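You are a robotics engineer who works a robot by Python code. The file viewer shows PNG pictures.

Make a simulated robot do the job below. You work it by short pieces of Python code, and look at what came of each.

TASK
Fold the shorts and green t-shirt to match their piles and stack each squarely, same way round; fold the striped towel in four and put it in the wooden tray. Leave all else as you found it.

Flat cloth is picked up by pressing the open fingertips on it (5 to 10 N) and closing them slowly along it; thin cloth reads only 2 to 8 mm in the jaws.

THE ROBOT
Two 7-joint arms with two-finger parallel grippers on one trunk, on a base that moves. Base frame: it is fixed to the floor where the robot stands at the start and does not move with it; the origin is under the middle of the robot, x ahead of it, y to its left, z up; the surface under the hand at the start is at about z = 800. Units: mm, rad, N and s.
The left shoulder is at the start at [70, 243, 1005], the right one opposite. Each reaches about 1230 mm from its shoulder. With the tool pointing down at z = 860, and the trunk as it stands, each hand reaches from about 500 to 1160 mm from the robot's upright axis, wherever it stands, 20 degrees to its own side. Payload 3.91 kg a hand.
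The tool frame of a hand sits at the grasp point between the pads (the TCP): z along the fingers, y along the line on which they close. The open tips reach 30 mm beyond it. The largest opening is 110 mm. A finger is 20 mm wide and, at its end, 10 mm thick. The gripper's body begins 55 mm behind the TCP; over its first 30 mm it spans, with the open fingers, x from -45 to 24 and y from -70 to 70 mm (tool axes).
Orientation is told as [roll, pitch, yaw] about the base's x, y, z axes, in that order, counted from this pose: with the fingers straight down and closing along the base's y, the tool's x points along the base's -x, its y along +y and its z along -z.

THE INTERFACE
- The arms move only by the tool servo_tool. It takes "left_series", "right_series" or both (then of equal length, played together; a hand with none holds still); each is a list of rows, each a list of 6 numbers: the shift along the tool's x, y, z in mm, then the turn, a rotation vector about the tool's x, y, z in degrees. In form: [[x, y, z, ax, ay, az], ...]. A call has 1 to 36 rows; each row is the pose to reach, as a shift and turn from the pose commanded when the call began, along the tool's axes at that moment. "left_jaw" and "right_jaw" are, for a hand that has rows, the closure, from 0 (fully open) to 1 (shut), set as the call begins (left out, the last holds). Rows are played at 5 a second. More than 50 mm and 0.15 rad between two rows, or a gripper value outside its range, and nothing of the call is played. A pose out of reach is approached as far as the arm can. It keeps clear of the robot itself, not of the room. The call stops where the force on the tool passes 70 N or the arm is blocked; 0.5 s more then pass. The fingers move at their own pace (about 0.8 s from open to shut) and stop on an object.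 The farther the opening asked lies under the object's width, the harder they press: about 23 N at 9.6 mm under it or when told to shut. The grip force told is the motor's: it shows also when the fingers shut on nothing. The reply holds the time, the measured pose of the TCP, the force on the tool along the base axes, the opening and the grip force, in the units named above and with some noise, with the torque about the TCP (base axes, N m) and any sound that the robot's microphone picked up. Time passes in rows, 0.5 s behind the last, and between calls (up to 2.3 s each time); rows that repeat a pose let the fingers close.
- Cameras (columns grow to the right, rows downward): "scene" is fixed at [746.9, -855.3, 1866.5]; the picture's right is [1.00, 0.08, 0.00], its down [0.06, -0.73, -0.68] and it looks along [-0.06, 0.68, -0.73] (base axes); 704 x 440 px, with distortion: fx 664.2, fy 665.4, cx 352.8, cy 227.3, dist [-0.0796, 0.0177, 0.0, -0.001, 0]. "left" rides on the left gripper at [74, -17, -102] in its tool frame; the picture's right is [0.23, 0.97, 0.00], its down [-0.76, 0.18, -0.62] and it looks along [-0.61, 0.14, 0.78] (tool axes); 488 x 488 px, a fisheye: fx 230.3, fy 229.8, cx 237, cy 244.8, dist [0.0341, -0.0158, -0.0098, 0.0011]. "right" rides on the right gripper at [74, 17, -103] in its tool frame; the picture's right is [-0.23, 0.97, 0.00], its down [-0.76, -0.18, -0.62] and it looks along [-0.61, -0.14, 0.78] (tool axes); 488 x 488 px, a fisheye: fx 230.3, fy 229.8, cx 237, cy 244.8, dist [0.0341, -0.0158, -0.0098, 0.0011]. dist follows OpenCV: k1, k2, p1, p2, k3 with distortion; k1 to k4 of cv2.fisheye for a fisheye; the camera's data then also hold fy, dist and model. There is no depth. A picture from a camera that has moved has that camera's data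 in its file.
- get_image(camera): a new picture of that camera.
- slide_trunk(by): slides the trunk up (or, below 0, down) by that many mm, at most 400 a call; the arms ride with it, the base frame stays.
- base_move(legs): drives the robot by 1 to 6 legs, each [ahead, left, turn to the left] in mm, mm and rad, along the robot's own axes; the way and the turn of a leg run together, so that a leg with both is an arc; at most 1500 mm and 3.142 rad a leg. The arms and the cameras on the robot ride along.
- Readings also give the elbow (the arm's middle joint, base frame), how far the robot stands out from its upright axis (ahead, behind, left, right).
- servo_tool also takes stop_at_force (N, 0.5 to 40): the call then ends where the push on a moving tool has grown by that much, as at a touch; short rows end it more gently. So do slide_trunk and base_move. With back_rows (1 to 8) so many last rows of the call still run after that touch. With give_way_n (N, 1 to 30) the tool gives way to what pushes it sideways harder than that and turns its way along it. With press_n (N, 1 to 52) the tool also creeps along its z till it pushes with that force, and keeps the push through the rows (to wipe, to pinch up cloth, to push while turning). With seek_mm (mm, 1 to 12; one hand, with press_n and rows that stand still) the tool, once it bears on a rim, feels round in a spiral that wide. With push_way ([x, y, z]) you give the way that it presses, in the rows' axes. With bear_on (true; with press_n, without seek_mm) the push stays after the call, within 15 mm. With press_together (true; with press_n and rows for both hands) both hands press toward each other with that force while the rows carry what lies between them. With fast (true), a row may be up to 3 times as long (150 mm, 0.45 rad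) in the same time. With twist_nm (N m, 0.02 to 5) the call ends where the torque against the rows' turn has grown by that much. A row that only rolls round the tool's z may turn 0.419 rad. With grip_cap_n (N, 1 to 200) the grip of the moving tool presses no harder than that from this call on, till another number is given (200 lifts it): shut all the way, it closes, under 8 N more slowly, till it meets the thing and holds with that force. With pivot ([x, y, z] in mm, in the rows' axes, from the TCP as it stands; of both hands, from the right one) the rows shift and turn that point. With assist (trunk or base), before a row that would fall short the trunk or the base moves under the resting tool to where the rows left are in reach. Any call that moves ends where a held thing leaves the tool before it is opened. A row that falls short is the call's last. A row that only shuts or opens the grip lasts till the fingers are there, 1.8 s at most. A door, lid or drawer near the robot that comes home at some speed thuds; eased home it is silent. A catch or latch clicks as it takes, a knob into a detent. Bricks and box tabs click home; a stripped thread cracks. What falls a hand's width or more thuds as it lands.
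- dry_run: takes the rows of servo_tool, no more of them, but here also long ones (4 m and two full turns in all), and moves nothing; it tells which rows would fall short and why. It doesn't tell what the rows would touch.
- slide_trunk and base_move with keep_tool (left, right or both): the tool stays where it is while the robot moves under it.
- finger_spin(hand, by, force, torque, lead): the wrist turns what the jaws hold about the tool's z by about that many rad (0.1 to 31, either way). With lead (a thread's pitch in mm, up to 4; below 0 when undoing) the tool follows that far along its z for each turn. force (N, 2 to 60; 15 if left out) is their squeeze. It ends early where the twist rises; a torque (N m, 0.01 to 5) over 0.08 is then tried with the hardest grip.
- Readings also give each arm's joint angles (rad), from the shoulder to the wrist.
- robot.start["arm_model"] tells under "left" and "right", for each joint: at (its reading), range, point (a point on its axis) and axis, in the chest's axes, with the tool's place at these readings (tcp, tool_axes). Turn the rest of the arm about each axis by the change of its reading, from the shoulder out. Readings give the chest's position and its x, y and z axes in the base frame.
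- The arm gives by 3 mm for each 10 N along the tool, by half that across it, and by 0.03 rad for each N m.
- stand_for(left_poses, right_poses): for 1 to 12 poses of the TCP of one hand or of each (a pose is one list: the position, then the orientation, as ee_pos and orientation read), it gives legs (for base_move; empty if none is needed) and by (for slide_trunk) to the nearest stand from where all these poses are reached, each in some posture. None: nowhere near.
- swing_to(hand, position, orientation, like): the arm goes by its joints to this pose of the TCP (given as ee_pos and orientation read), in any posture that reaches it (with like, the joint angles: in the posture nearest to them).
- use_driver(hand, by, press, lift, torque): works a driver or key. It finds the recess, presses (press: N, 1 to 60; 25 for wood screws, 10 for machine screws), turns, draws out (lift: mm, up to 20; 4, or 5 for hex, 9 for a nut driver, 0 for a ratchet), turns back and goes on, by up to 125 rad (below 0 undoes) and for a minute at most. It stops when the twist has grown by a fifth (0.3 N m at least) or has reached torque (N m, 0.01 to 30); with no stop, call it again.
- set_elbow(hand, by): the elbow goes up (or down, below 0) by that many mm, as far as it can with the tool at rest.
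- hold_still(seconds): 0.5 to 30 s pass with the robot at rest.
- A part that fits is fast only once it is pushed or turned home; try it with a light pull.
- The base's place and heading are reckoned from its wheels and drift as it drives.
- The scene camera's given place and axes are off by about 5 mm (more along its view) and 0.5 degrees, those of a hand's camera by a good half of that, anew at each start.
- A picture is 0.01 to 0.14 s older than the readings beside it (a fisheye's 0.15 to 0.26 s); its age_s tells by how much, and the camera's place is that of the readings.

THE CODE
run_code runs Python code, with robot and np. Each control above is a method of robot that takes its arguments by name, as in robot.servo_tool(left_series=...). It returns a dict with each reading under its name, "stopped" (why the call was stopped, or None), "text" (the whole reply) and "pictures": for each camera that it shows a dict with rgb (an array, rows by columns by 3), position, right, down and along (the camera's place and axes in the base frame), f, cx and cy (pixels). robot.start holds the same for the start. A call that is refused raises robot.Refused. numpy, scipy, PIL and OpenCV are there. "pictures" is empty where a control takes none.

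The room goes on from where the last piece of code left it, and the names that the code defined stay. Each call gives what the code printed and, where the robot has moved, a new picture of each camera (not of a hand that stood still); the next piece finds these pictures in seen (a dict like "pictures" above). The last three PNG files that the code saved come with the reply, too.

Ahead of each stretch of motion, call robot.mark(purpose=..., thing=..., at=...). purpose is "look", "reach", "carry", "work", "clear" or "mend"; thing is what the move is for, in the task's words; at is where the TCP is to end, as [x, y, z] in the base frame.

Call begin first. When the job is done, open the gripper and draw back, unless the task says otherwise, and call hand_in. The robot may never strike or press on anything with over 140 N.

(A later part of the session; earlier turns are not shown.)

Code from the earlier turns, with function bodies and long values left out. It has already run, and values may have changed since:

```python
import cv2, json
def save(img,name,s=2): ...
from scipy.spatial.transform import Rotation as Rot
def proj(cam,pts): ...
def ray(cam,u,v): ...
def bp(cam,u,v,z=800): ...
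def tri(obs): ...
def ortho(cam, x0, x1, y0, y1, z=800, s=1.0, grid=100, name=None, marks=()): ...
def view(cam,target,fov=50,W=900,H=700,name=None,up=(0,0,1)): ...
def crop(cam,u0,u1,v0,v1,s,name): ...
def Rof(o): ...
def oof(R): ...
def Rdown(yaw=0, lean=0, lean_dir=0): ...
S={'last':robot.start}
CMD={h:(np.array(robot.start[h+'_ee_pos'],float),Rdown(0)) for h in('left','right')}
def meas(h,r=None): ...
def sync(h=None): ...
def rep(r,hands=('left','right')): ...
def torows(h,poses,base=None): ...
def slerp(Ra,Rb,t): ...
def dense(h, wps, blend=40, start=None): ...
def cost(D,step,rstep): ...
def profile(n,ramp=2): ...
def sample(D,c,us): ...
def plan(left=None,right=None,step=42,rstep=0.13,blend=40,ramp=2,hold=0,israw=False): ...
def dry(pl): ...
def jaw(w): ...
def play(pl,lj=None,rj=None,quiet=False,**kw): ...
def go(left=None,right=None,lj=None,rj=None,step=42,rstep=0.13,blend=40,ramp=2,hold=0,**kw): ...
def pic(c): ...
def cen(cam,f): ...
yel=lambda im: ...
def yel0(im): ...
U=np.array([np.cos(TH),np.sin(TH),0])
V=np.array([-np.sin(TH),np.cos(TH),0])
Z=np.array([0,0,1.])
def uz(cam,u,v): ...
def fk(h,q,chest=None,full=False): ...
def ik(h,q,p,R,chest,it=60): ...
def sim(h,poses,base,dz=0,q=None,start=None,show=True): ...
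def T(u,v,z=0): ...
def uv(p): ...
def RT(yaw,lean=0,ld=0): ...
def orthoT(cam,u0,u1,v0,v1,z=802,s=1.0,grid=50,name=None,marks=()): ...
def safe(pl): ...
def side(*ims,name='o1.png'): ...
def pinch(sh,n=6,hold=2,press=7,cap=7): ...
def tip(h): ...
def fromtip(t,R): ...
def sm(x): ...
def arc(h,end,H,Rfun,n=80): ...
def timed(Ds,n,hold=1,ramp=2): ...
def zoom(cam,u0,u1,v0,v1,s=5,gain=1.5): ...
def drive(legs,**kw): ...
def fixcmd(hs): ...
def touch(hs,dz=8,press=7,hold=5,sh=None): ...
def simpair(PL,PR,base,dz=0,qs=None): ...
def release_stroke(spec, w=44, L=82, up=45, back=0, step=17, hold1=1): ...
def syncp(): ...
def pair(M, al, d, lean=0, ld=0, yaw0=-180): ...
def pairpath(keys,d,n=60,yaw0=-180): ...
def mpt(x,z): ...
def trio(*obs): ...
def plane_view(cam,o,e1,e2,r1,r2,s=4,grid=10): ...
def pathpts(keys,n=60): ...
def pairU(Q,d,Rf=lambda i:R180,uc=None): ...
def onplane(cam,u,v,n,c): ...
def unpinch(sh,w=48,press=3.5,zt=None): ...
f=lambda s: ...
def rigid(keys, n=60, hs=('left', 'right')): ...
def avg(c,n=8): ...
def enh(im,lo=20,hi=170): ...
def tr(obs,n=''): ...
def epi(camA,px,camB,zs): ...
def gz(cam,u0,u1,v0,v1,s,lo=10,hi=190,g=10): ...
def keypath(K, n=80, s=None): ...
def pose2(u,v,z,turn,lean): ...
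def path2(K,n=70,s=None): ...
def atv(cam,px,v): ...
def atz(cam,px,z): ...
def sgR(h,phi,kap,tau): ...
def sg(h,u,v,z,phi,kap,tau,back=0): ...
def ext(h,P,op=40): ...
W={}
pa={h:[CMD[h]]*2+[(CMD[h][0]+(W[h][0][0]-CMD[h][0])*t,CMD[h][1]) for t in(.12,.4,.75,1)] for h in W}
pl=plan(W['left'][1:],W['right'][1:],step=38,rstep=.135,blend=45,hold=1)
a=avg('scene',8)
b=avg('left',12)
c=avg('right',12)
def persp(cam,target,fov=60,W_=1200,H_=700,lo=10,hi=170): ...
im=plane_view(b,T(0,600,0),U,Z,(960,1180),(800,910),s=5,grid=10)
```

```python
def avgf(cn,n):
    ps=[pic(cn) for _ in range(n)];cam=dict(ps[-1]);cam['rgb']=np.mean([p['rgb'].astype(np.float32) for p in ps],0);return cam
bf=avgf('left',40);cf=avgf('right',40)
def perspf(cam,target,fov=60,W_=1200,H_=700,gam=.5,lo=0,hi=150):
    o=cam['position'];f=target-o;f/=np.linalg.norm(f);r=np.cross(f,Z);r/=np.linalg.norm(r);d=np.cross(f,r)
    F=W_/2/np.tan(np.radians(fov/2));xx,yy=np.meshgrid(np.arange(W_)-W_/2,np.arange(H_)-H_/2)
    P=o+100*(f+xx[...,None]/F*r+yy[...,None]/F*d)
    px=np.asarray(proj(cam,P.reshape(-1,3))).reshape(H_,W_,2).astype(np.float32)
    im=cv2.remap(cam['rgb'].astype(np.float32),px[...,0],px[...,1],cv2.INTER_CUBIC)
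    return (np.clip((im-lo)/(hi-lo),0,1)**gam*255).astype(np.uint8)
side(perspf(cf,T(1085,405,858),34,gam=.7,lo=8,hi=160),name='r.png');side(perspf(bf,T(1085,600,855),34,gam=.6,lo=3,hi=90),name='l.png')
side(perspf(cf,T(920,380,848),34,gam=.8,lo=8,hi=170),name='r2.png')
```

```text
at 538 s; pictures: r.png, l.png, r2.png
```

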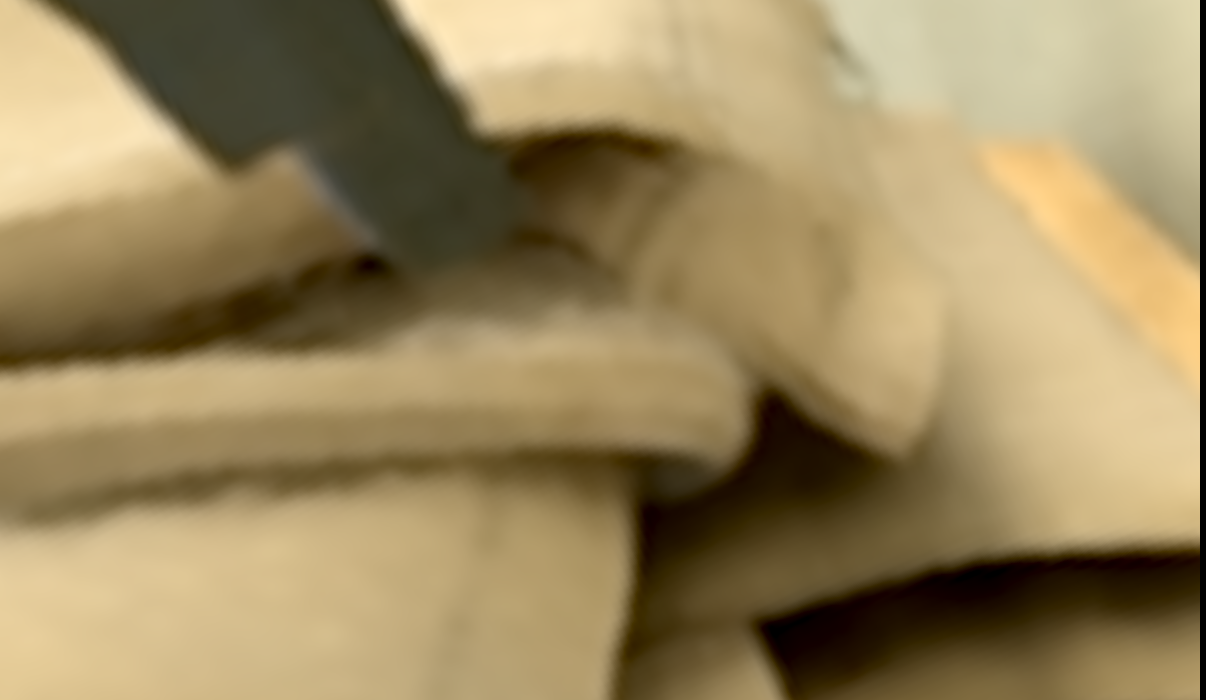

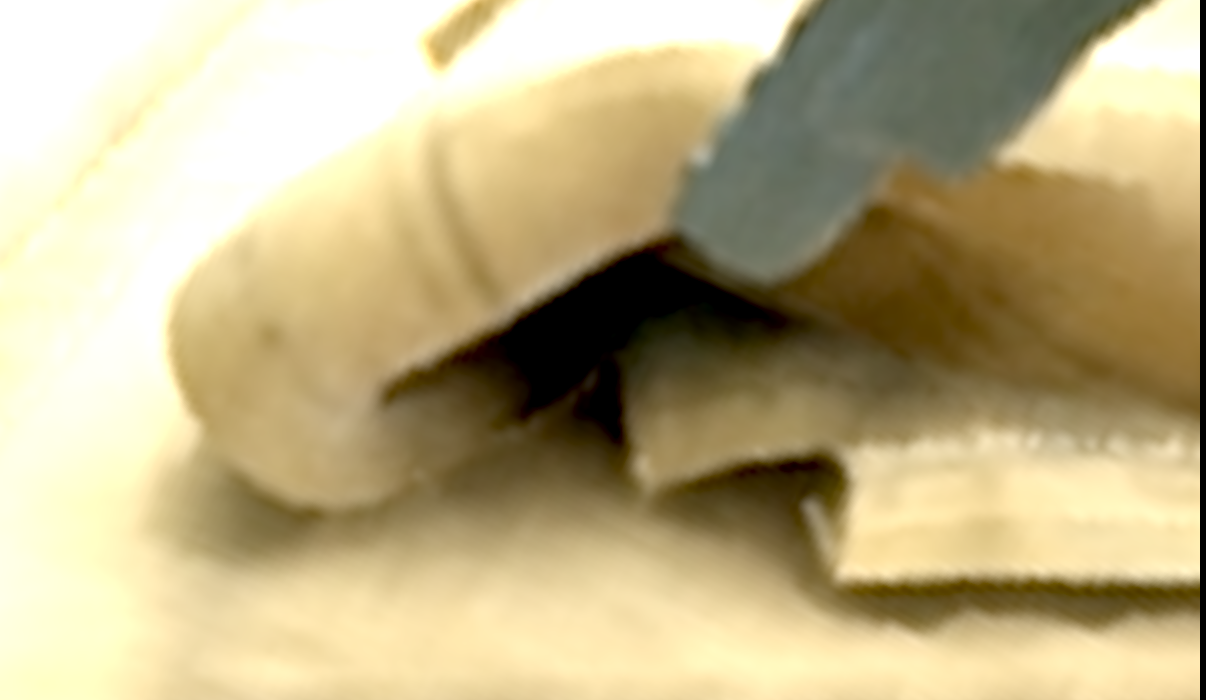

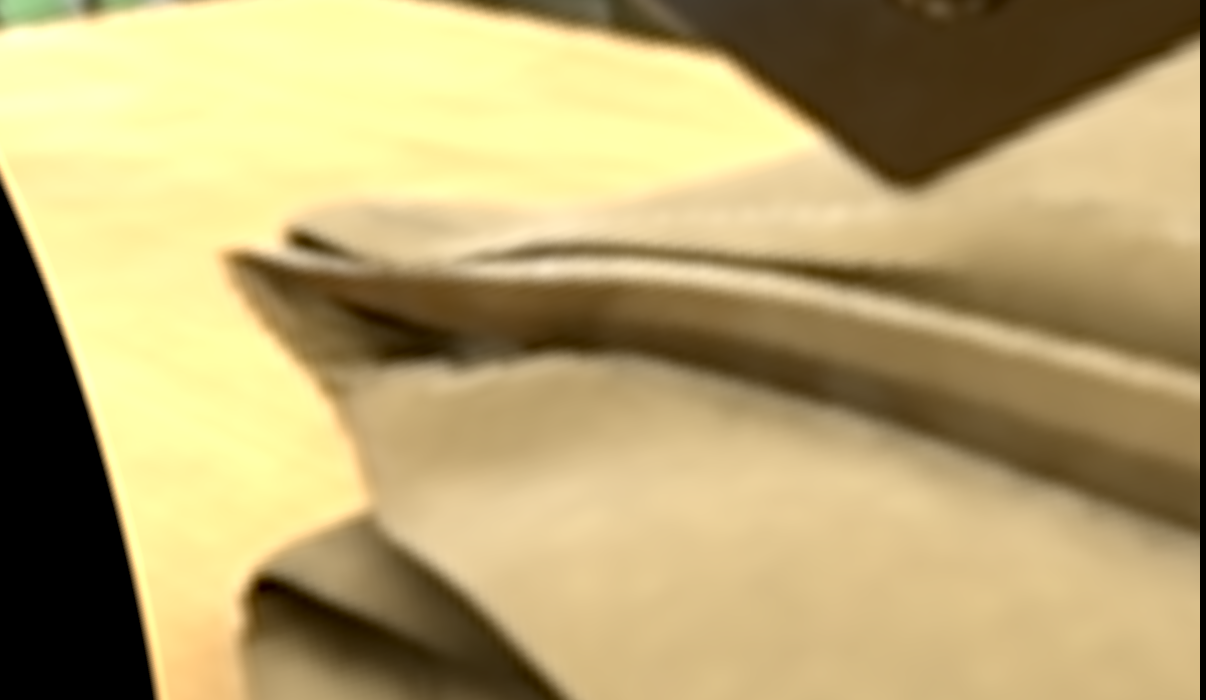

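```python
def sgt(h,u,v,z,phi,kap,tau,back=0):
    R=sgR(h,phi,kap,tau);return (T(u,v,z)-(30+back)*R[:,2],R)
G=sgt('left',1102,580,862,-40,32,10);Gb=sgt('left',1102,580,862,-40,32,10,back=38)
print(ext('left',G,32));print(ext('left',Gb,32))
pl=plan(left=[Gb,G],step=16,rstep=.08,blend=15,hold=1);safe(pl)
robot.mark(purpose='mend',thing='shorts',at=[float(x) for x in G[0]])
r=play(pl,lj=33)
b=avgf('left',4);c=avgf('right',4)
side(perspf(b,T(1090,600,858),70,gam=.7,lo=3,hi=130),name='l.png');side(perspf(c,T(1060,405,858),60,gam=.8,lo=8,hi=170),name='r.png')
```

```text
{'body': ([990, 615, 836], [1137, 701, 988]), 'tips': ([1078, 570, 838], [1126, 590, 886]), 'cam': ([1103, 732, 874], [1103, 732, 874]), 'wrist': ([1030, 772, 966], [1030, 772, 966])}
{'body': ([978, 647, 854], [1125, 732, 1006]), 'tips': ([1067, 602, 855], [1114, 621, 904]), 'cam': ([1091, 764, 891], [1091, 764, 891]), 'wrist': ([1019, 804, 984], [1019, 804, 984])}
t=540.2 stop=None
  left p=[1125.9  540.3  875.3] o=[  58.9  -28.3 -147.1] F=[ 0.6 -0.1  0. ] w=31.8 g=0.1 err=[ 0.2 -0.9 -0.3]
  > left joints allow a turn about the tool's z of: [1.047, -5.411]
at 540 s; pictures: scene, left, l.png, r.png
```

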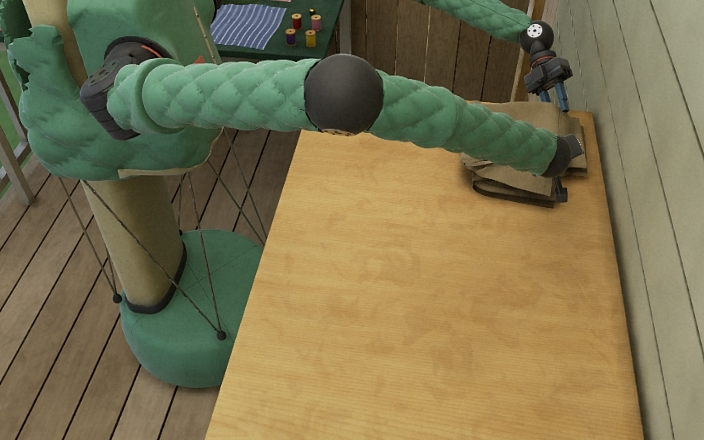

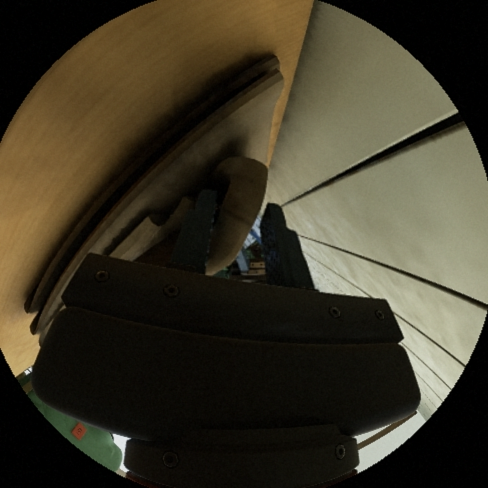

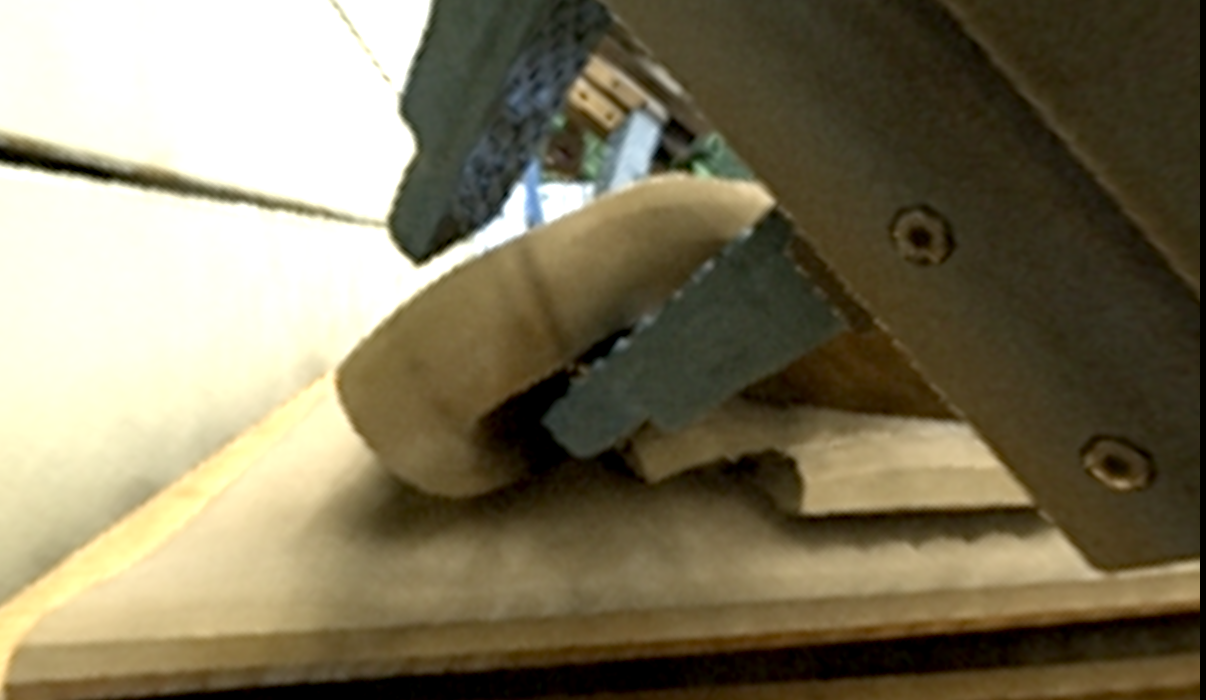

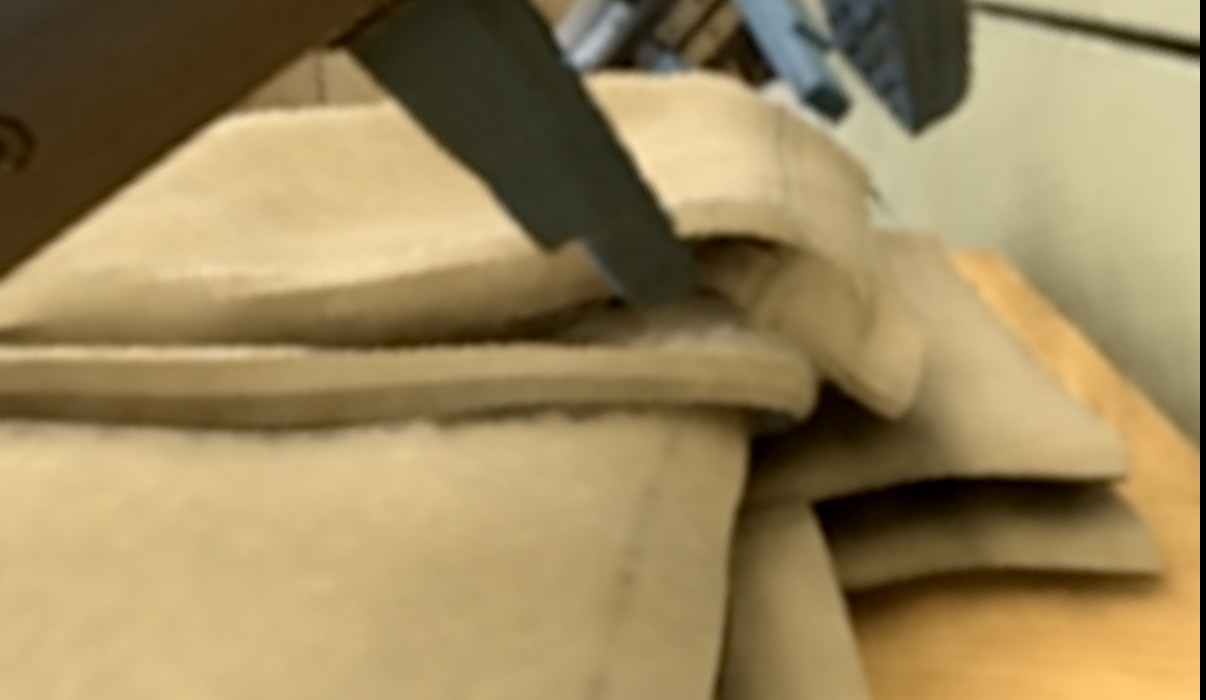

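```python
r=play({'left':[CMD['left']]*4},lj=0)
G1=sgt('left',1106,584,900,-15,32,14);G2=sgt('left',1098,586,945,8,32,18)
pl=plan(left=[G1,G2],step=16,rstep=.09,blend=15,hold=2);safe(pl)
robot.mark(purpose='mend',thing='shorts',at=[float(x) for x in G2[0]])
r=play(pl)
b=avgf('left',6);c=avgf('right',6)
side(perspf(b,T(1050,560,870),80,gam=.7,lo=3,hi=130),name='l.png');side(perspf(c,T(1060,405,868),70,gam=.8,lo=8,hi=170),name='r.png')
```

```text
t=541.6 stop=None
  left p=[1126.   541.   875.3] o=[  58.9  -28.4 -147.1] F=[ 0.4 -0.6 -0.1] w=5.5 g=22.9 err=[ 0.3 -0.2 -0.3]
  > left joints allow a turn about the tool's z of: [1.047, -5.411]
t=544.6 stop=None
  left p=[1114.   546.7  950. ] o=[  78.9   16.3 -151.4] F=[ 0.7 -0.5 -1. ] w=5.5 g=22.9 err=[-0.5 -0.2 -0.6]
  > left joints allow a turn about the tool's z of: [0.349, -6.283]
at 545 s; pictures: scene, left, l.png, r.png
```

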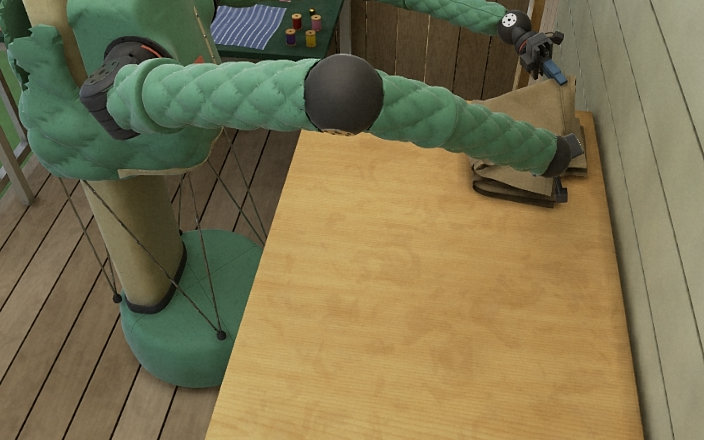

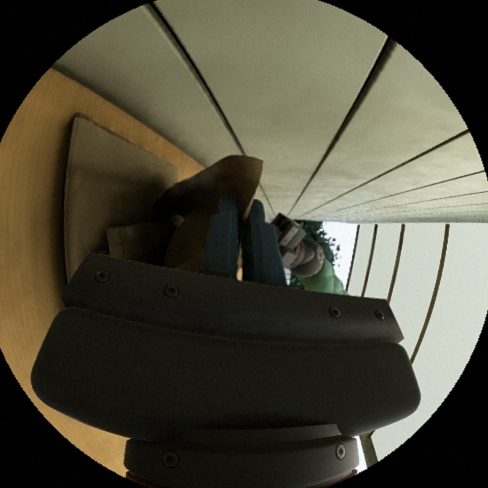

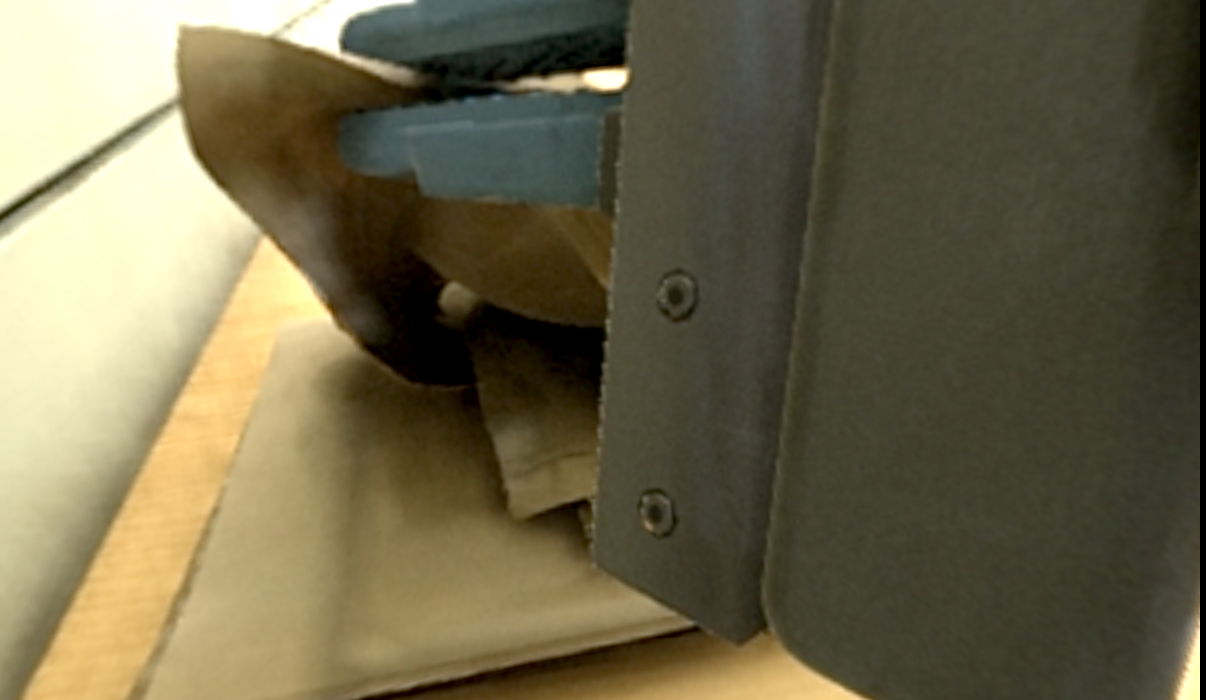

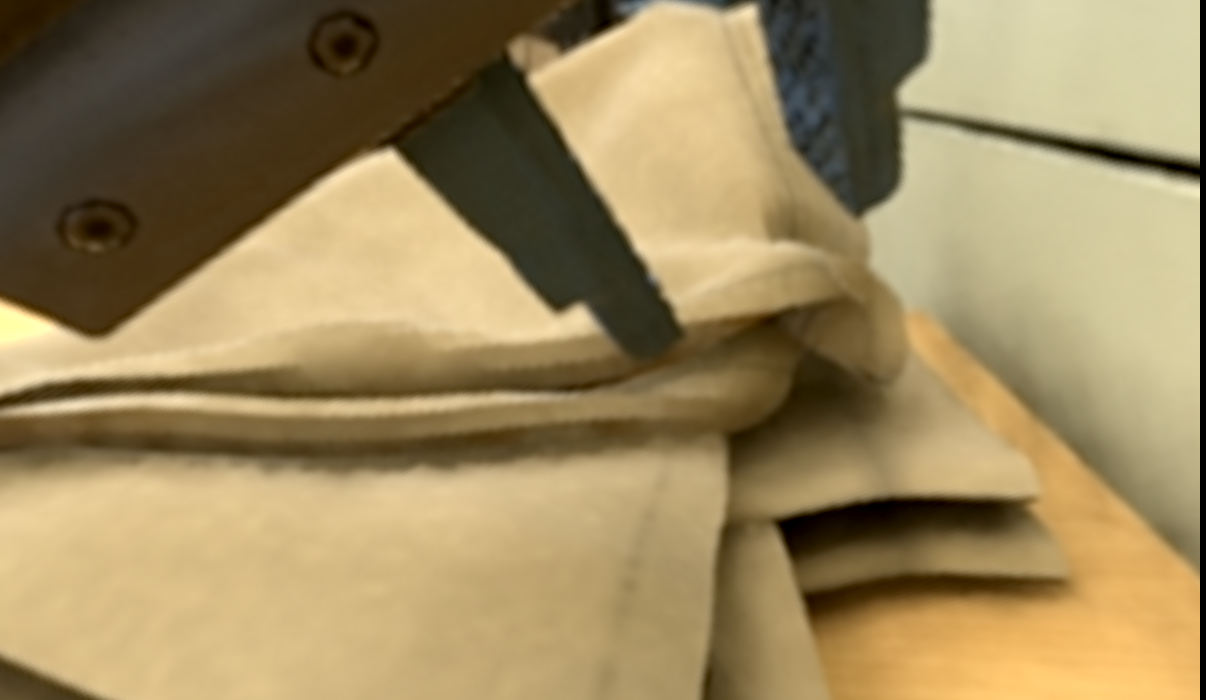

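```python
c=avgf('right',16);c['rgb']=c['rgb'].astype(np.uint8);b=avgf('left',16);b['rgb']=b['rgb'].astype(np.uint8)
im=plane_view(c,T(0,420,0),U,Z,(940,1180),(800,910),s=5,grid=10);side(enh(im,10,170),name='r.png')
side(enh(orthoT(c,850,1200,290,520,z=840,s=3,grid=20),10,170),name='r2.png')
a=avg('scene',6);side(gz(a,455,600,65,215,7,lo=10,hi=170),name='s.png')
```

```text
at 545 s; pictures: r.png, r2.png, s.png
```

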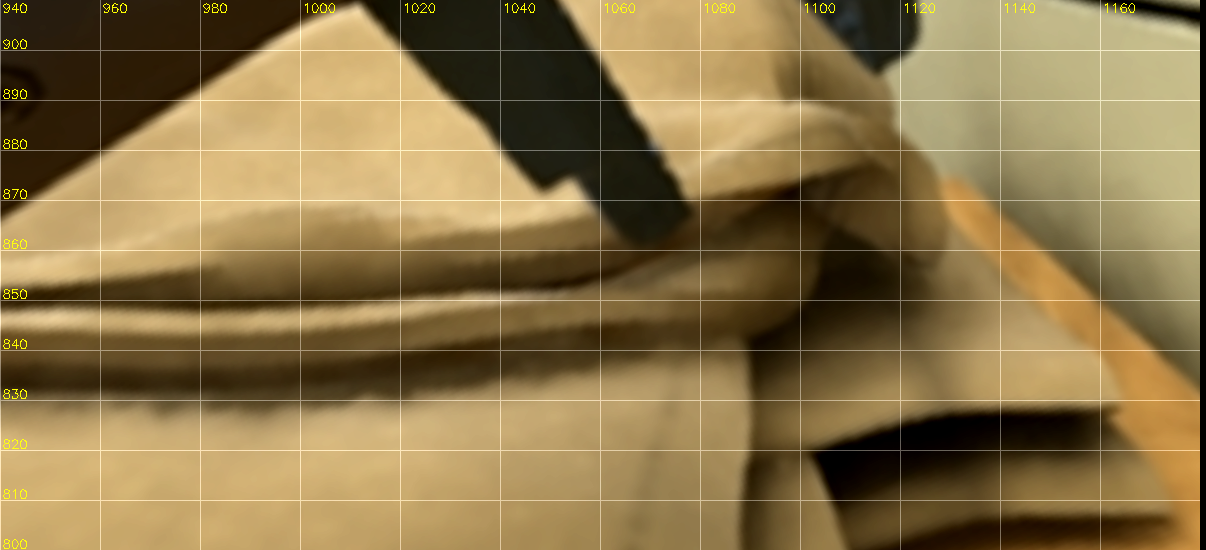

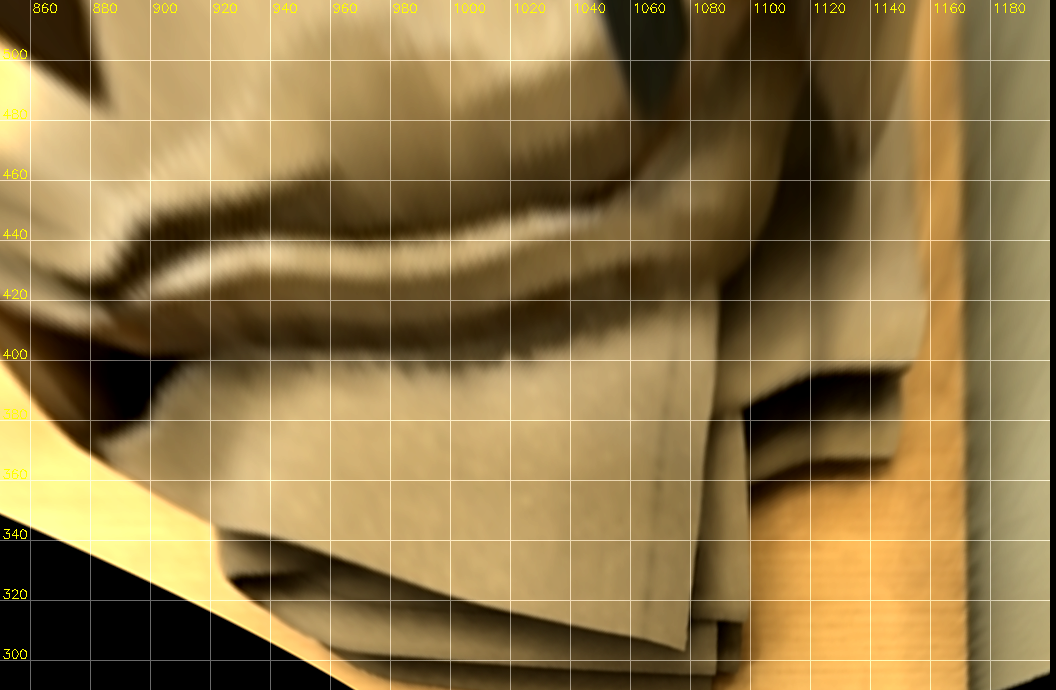

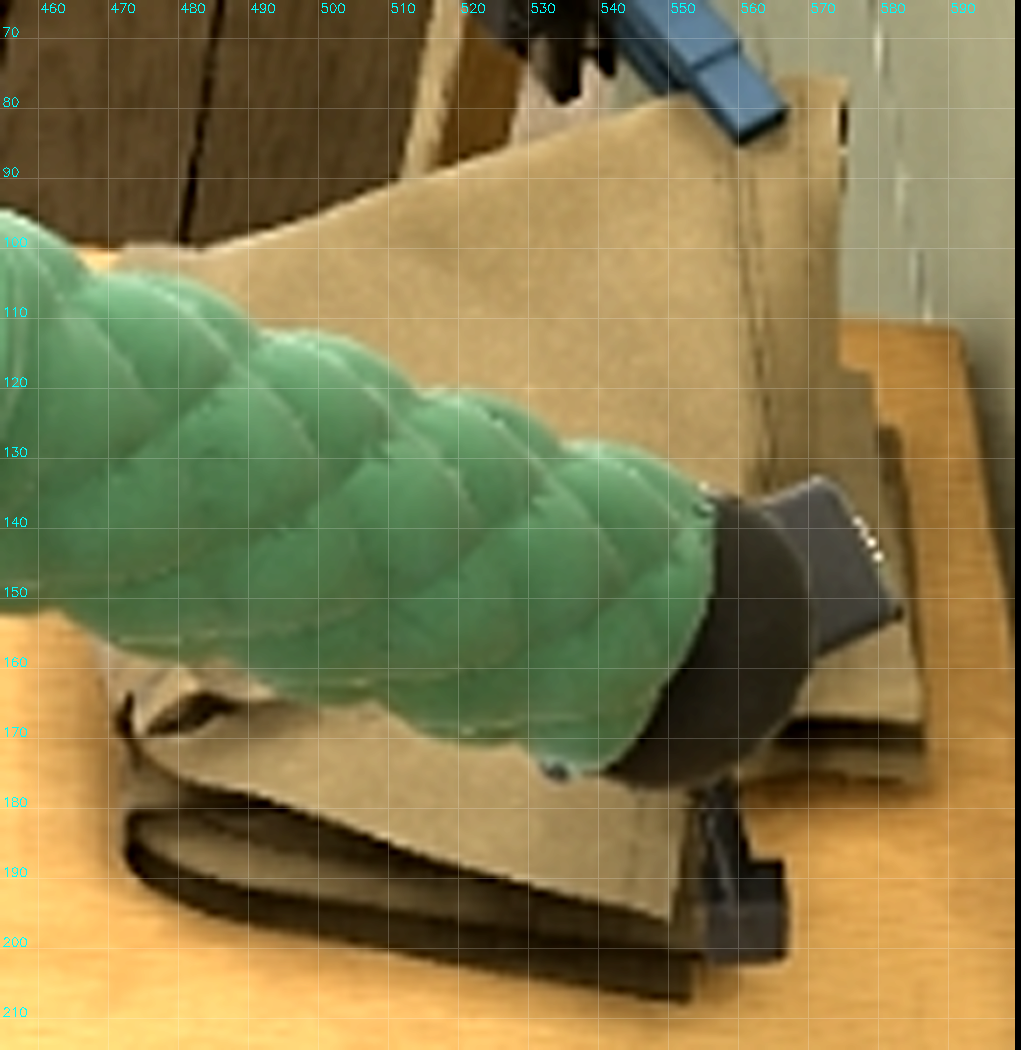

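```python
for ph,ka,ta in((0,25,38),(-8,20,40),(0,10,40),(-10,35,42)):
    A=sgt('right',1060,402,866,ph,ka,ta);B_=sgt('right',1062,412,860,ph,ka,ta);C_=sgt('right',1064,450,860,ph,ka,ta)
    D_=sgt('right',1070,452,915,ph+20,ka,ta-5)
    print(ph,ka,ta,ext('right',C_,44))
    pl=plan(right=[A,B_,C_,D_],step=25,rstep=.12,blend=5)
    try: safe(pl);print('ok',len(pl['right']))
    except Exception as e: print(str(e)[:500])
print(S['last']['text'])
print([ (j['range']) for j in robot.start['arm_model']['right']['joints']] if 'joints' in robot.start['arm_model']['right'] else robot.start['arm_model']['right'])
```

```text
0 25 38 {'body': ([975, 317, 841], [1050, 447, 986]), 'tips': ([1055, 427, 832], [1073, 473, 888]), 'cam': ([1075, 321, 940], [1075, 321, 940]), 'wrist': ([967, 286, 988], [967, 286, 988])}
right hand would fall short: row 7, 8, 9, 10, 11, 12, 13, 14, 15, 16 (row 7: joint 5, 7 at its end (1 is at the shoulder); short by 3.0 mm and 0.07 rad; another posture of the arm reaches the last pose; with assist the robot looks for a place from which the rows are in reach)
-8 20 40 {'body': ([984, 316, 858], [1073, 446, 989]), 'tips': ([1051, 427, 835], [1077, 473, 885]), 'cam': ([1100, 325, 939], [1100, 325, 939]), 'wrist': ([1005, 284, 1009], [1005, 284, 1009])}
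right hand would fall short: row 8, 9, 10, 11, 12, 13, 14, 15 (row 8: joint 5, 7 at its end (1 is at the shoulder); short by 8.0 mm and 0.14 rad; another posture of the arm reaches the last pose; with assist the robot looks for a place from which the rows are in reach)
0 10 40 {'body': ([1000, 315, 855], [1073, 437, 989]), 'tips': ([1054, 428, 834], [1074, 472, 886]), 'cam': ([1114, 330, 939], [1114, 330, 939]), 'wrist': ([1024, 276, 1006], [1024, 276, 1006])}
right hand would fall short: row 8, 9, 10, 11, 12, 13, 14, 15, 16 (row 8: joint 5, 7 at its end (1 is at the shoulder); short by 7.0 mm and 0.157 rad; another posture of the arm reaches the last pose; with assist the robot looks for a place from which the rows are in reach)
-10 35 42 {'body': ([962, 323, 853], [1054, 464, 990]), 'tips': ([1051, 424, 834], [1077, 476, 886]), 'cam': ([1064, 327, 949], [1064, 327, 949]), 'wrist': ([956, 310, 1007], [956, 310, 1007])}
right hand would fall short: row 8, 9, 10, 11, 12, 13, 14, 15 (row 8: joint 3, 5, 7 at its end (1 is at the shoulder); short by 6.0 mm and 0.105 rad; another posture of the arm reaches the last pose; with assist the robot looks for a place from which the rows are in reach)
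time: 544.6
left_ee_pos: [1114.0, 546.7, 950.0]
left_orientation: [1.377, 0.284, -2.642]
left_force: [0.7, -0.5, -1.0]
left_mean force: [0.43, -0.44, -0.93]
left_torque: [-0.04, 0.11, -0.11]
left_grip_width: 5.5
left_finger_force: 22.9
left_joint angles: [1.155, 0.792, -1.148, 1.525, 2.149, -0.435, -2.756]
left_elbow: [595.0, 990.0, 957.0]
right_ee_pos: [1096.6, 292.8, 916.4]
right_orientation: [-0.749, -0.599, 2.206]
right_force: [0.0, 0.2, 0.3]
right_mean force: [0.05, 0.16, 0.25]
right_torque: [-0.04, 0.03, -0.01]
right_grip_width: 31.6
right_finger_force: 0.0
right_joint angles: [2.03, 0.426, -2.506, 1.44, -2.813, -0.473, -2.424]
right_elbow: [656.0, -62.0, 1301.0]
left joints allow a turn about the tool's z of: [0.349, -6.283]
trunk travel left (down, up): [-551.0, 389.0]
robot x, y, heading: [133.2, 397.9, -0.027]
stands out: [1010.0, 270.0, 700.0, 540.0]
chest position: [147.2, 399.0, 1105.0]
chest axes: [[0.9996, -0.0253, -0.0114], [0.0253, 0.9997, -0.0012], [0.0114, 0.0009, 0.9999]]
{'at': [2.1218, 1.26257, -1.8422, 2.08567, -1.30516, 1.70972, -2.32094], 'range': [[-1.15192, 2.96706], [-0.40143, 2.56563], [-2.56563, 2.56563], [0.03491, 2.51327], [-2.86234, 2.86234], [-2.00713, 2.00713], [-3.00197, 3.00197]], 'point': [[62.1, -155.0, 1.3], [62.1, -241.7, 1.4], [103.9, -396.2, 27.6], [235.4, -746.1, 98.4], [368.2, -655.9, 131.7], [597.2, -410.2, 181.3], [597.9, -410.3, 126.3]], 'axis': [[0.0, -1.0, 0.0008], [0.5302, -0.0007, -0.8478], [0.2571, -0.9528, 0.1616], [-0.2943, 0.0821, 0.9522], [0.6745, 0.7237, 0.1461], [-0.7306, 0.6827, -0.009], [0.0118, -0.0005, -0.9999]], 'slides': [False, False, False, False, False, False, False], 'tcp': [599.4, -410.3, -8.7], 'tool_axes': [[-0.9999, 0.0014, -0.0118], [0.0014, 1.0, -0.0005], [0.0118, -0.0005, -0.9999]]}
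at 545 s; pictures: scene
```

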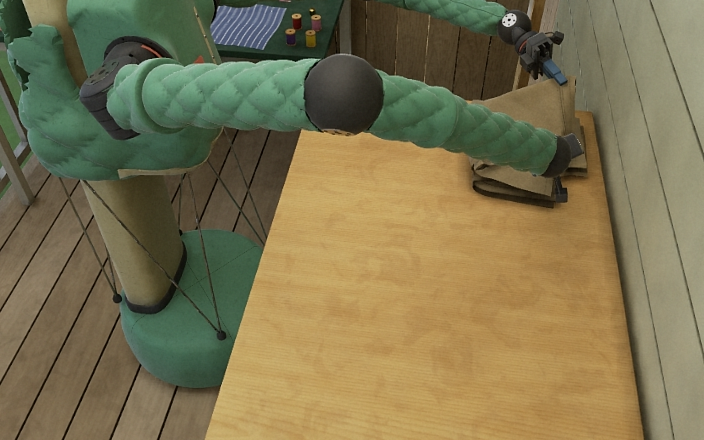

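```python
FL=np.diag([-1.,-1,1])
def sgr(u,v,z,phi,kap,tau,back=0):
    p,R=sgt('right',u,v,z,phi,kap,tau,back);return (p,R@FL)
for ph,ka,ta in((0,10,38),(0,20,40)):
    A=sgr(1060,390,880,ph,ka,ta);B_=sgr(1062,410,860,ph,ka,ta);C_=sgr(1064,450,860,ph,ka,ta)
    D_=sgr(1070,452,915,ph+20,ka,ta-5);E_=sgr(1087,458,856,5,ka,ta)
    print(ph,ka,ta,ext('right',C_,44)); print(np.degrees(Rot.from_matrix(CMD['right'][1].T@A[1]).as_rotvec()).round())
    pl=plan(right=[A,B_,C_,D_,E_],step=25,rstep=.13,blend=5)
    try: safe(pl);print('ok',len(pl['right']))
    except Exception as e: print(str(e)[:500])
    for P in pl['right'][:22:3]:
        e=ext('right',P,44);print('  ',e['tips'],e['body'][0][2],e['body'][1][0],e['cam'][0])
```

```text
0 10 38 {'body': ([1020, 312, 854], [1094, 430, 990]), 'tips': ([1054, 429, 834], [1074, 471, 886]), 'cam': ([968, 368, 946], [968, 368, 946]), 'wrist': ([1024, 272, 999], [1024, 272, 999])}
[ -6.   2. 123.]
ok 26
   ([1054, 368, 875], [1117, 390, 921]) 897 1133 [1074, 229, 925]
   ([1049, 372, 878], [1113, 389, 911]) 908 1131 [1046, 234, 917]
   ([1044, 367, 883], [1109, 398, 899]) 925 1133 [1016, 245, 916]
   ([1040, 364, 870], [1103, 404, 905]) 902 1135 [990, 261, 923]
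   ([1041, 365, 861], [1093, 408, 908]) 885 1126 [972, 279, 937]
   ([1046, 368, 855], [1079, 409, 908]) 875 1105 [964, 299, 955]
   ([1053, 400, 834], [1072, 442, 886]) 854 1092 [967, 339, 946]
   ([1053, 432, 869], [1084, 471, 927]) 877 1099 [956, 364, 953]
0 20 40 {'body': ([1002, 310, 852], [1077, 440, 993]), 'tips': ([1055, 427, 833], [1073, 473, 887]), 'cam': ([949, 385, 936], [949, 385, 936]), 'wrist': ([985, 284, 999], [985, 284, 999])}
[  6.  -1. 123.]
ok 26
   ([1054, 368, 875], [1117, 390, 921]) 897 1133 [1073, 229, 925]
   ([1049, 372, 878], [1113, 390, 913]) 905 1128 [1043, 235, 913]
   ([1045, 367, 883], [1108, 400, 901]) 920 1125 [1009, 248, 909]
   ([1041, 364, 873], [1103, 406, 905]) 901 1125 [979, 267, 914]
   ([1042, 365, 863], [1092, 410, 909]) 884 1112 [958, 290, 927]
   ([1047, 366, 855], [1078, 412, 908]) 874 1089 [947, 313, 945]
   ([1053, 397, 833], [1072, 443, 887]) 852 1076 [948, 356, 936]
   ([1054, 430, 868], [1083, 473, 927]) 872 1081 [940, 382, 941]
at 545 s; pictures: scene
```

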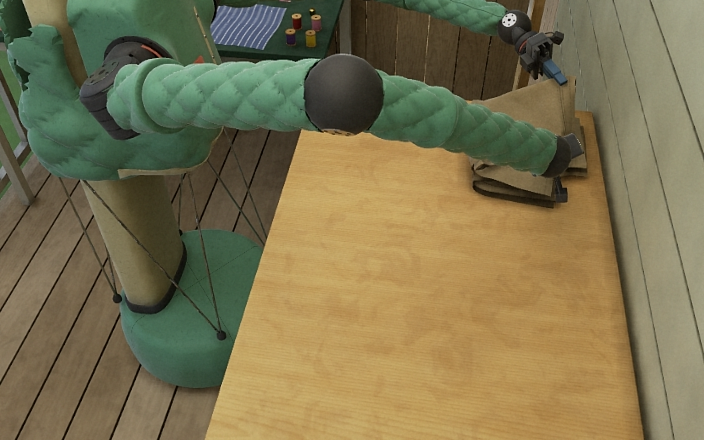

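```python
A=sgr(1060,392,880,0,10,38);B_=sgr(1062,410,860,0,10,38)
pl=plan(right=[A,B_],step=16,rstep=.135,blend=10,hold=1);safe(pl)
robot.mark(purpose='mend',thing='shorts',at=[float(x) for x in B_[0]])
r=play(pl,rj=44)
c2=avgf('right',6)
side(perspf(c2,T(1062,420,855),70,gam=.8,lo=8,hi=170),name='r.png')
```

```text
t=549.1 stop=None
  right p=[1076.9  323.6  880.4] o=[ 52.3  -6.  -11.2] F=[ 0.6 -2.9  6.8] w=43.1 g=0.1 err=[-0.4 -1.6  2.2]
  > right joints allow a turn about the tool's z of: [3.316, -2.618]
at 549 s; pictures: scene, right, r.png
```

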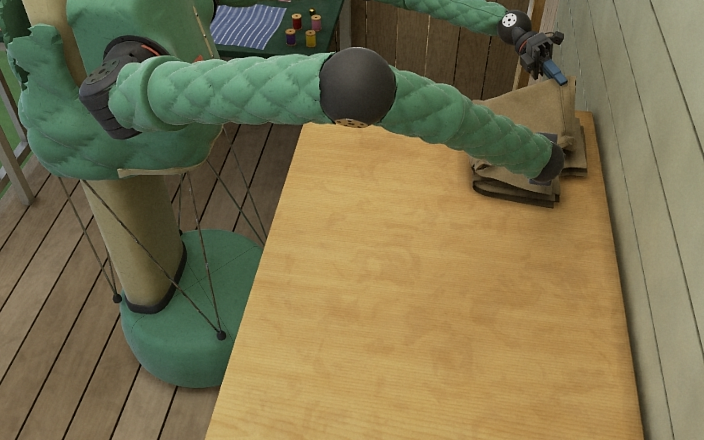

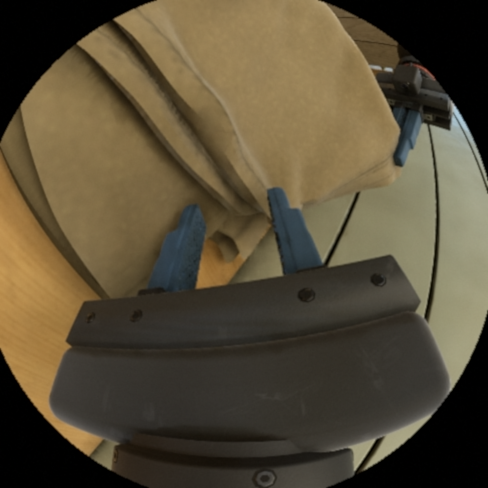

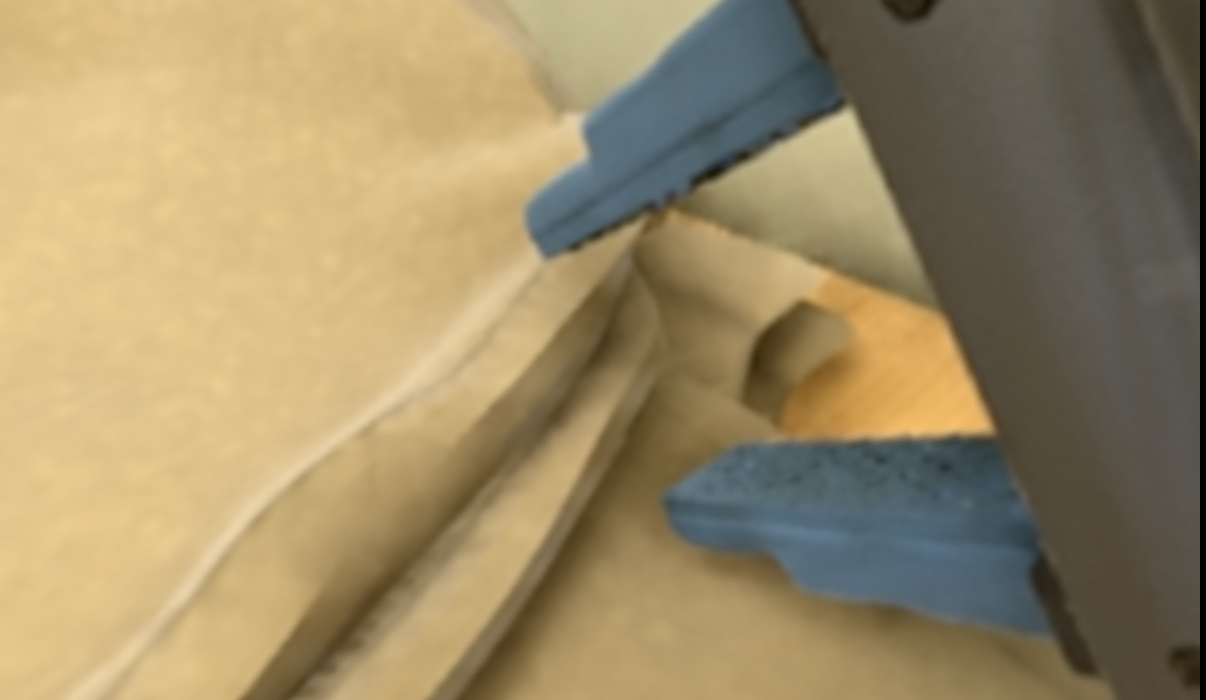

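```python
c2u=dict(c2);c2u['rgb']=c2['rgb'].astype(np.uint8)
s=8;u0,v0=160,140
im=enh(zoom(c2u,u0,300,v0,250,s,1),20,180).copy()
o=c['position']
for (uu,zz,col) in((1050,843,(255,0,0)),(1050,851.5,(0,255,0)),(1050,864,(0,255,255))):
    for vv in range(400,451,10):
        q=T(uu,420,zz);p=o+(q-o)*((vv-o@V)/((q-o)@V));x,y=proj(c2,p)
        X,Y=int((x-u0+.5)*s),int((y-v0+.5)*s);cv2.circle(im,(X,Y),3,col,-1);cv2.putText(im,f'{vv}/{p[2]:.0f}',(X+4,Y),0,.4,col,1)
p,R=meas('right')[:2]
for sg_ in(-1,1):
    for t in(0,10):
        for xx in(-10,10):
            q=p+30*R[:,2]+sg_*(21.5+t)*R[:,1]+xx*R[:,0];x,y=proj(c2,q);cv2.circle(im,(int((x-u0+.5)*s),int((y-v0+.5)*s)),3,(255,255,0),-1)
        print(sg_,t,uv(q).round(),q[2].round())
side(im,name='r.png')
```

```text
-1 0 [1052.  396.] 844.0
-1 10 [1052.  390.] 836.0
1 0 [1052.  423.] 878.0
1 10 [1052.  429.] 886.0
at 549 s; pictures: r.png
```

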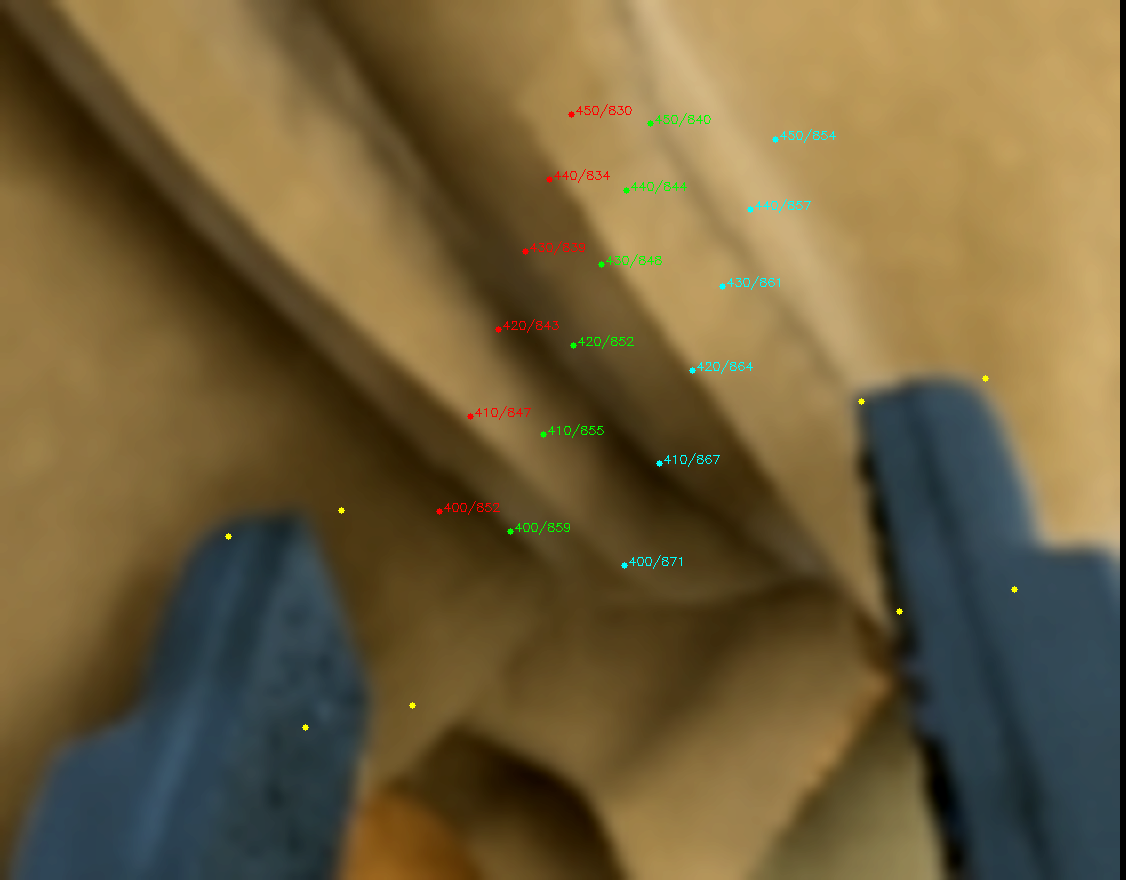

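```python
P=[sgr(1062,v,z,0,10,38) for v,z in((411,863.5),(416,864),(423,864.5),(430,865),(436,865),(436,865))]
robot.mark(purpose='mend',thing='shorts',at=[float(x) for x in P[-1][0]])
r=play({'right':P},stop_at_force=6)
c2=avgf('right',6)
side(perspf(c2,T(1062,430,855),70,gam=.8,lo=8,hi=170),name='r.png')
```

```text
t=550.7 stop=None
  right p=[1079.1  350.9  883. ] o=[ 52.3  -6.  -11.1] F=[0.6 0.  0.7] w=43.8 g=0.1 err=[ 0.3 -0.3 -0.2]
  > right joints allow a turn about the tool's z of: [3.316, -2.793]
at 551 s; pictures: scene, right, r.png
```

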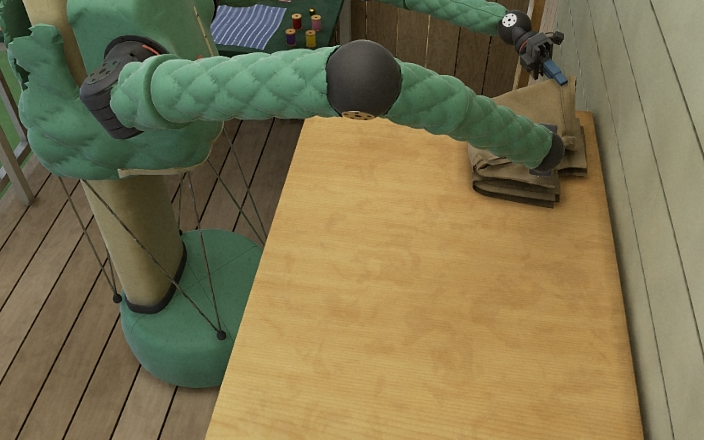

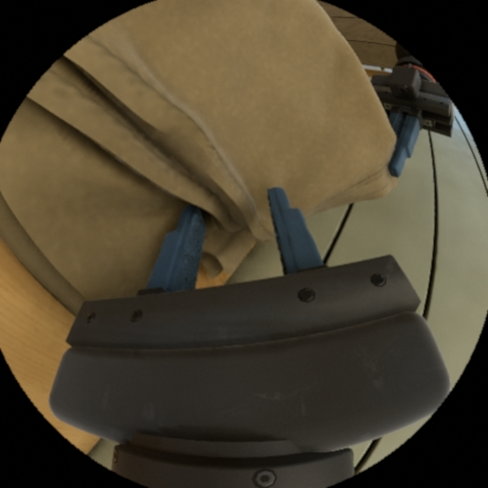

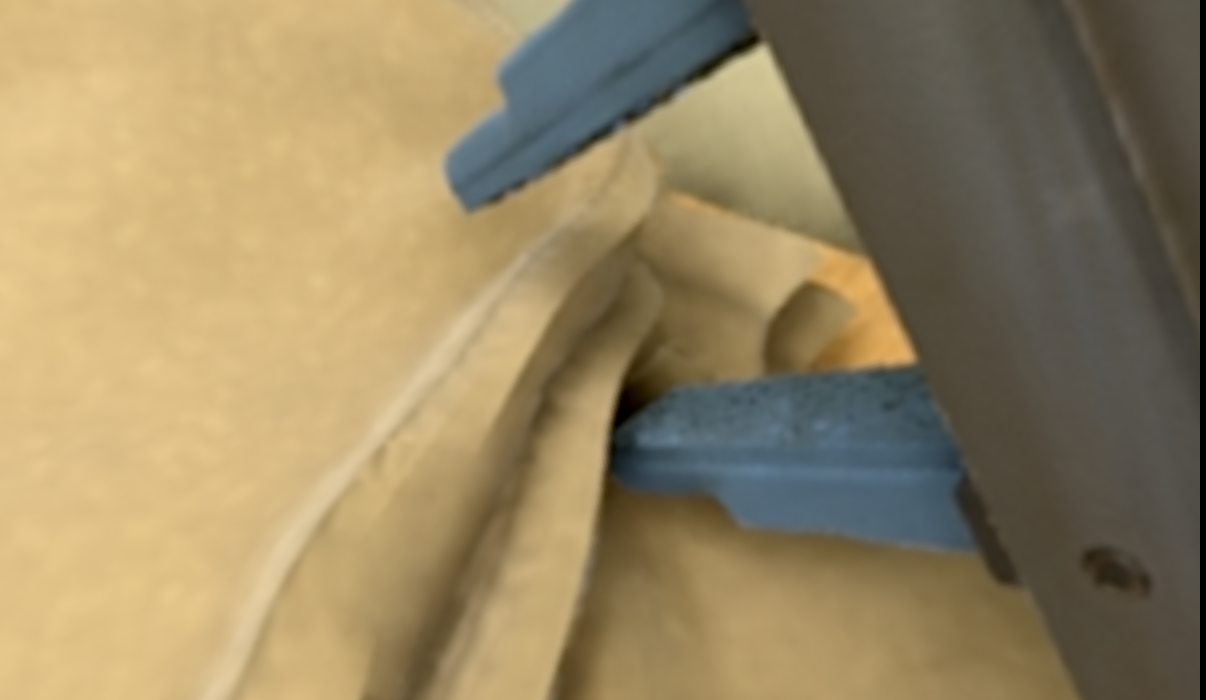

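```python
p,R=CMD['right'];z=R[:,2]
r=play({'right':[(p,R),(p+3*z,R),(p+8*z,R),(p+11*z,R)]},rj=24)
c2=avgf('right',3);im1=perspf(c2,T(1062,435,855),60,W_=700,H_=600,gam=.8,lo=8,hi=170)
p,R=CMD['right']
r=play({'right':[(p,R),(p+2*z,R),(p+4*z,R),(p+4*z,R)]},rj=0)
c2=avgf('right',3);im2=perspf(c2,T(1062,435,855),60,W_=700,H_=600,gam=.8,lo=8,hi=170)
side(im1,im2,name='r.png')
```

```text
t=552.2 stop=None
  right p=[1080.7  358.7  877.1] o=[ 52.2  -6.  -11.1] F=[ 0.3 -0.4  0.6] w=23.8 g=0.1 err=[-0.5 -0.9  0.6]
  > right joints allow a turn about the tool's z of: [3.316, -2.793]
t=554.3 stop=None
  right p=[1082.2  361.8  874.2] o=[ 52.3  -6.  -11.3] F=[ 0.5 -0.4  0.4] w=4.6 g=23.0 err=[ 0.1 -0.9  0.1]
  > right joints allow a turn about the tool's z of: [3.316, -2.793]
at 554 s; pictures: scene, right, r.png
```

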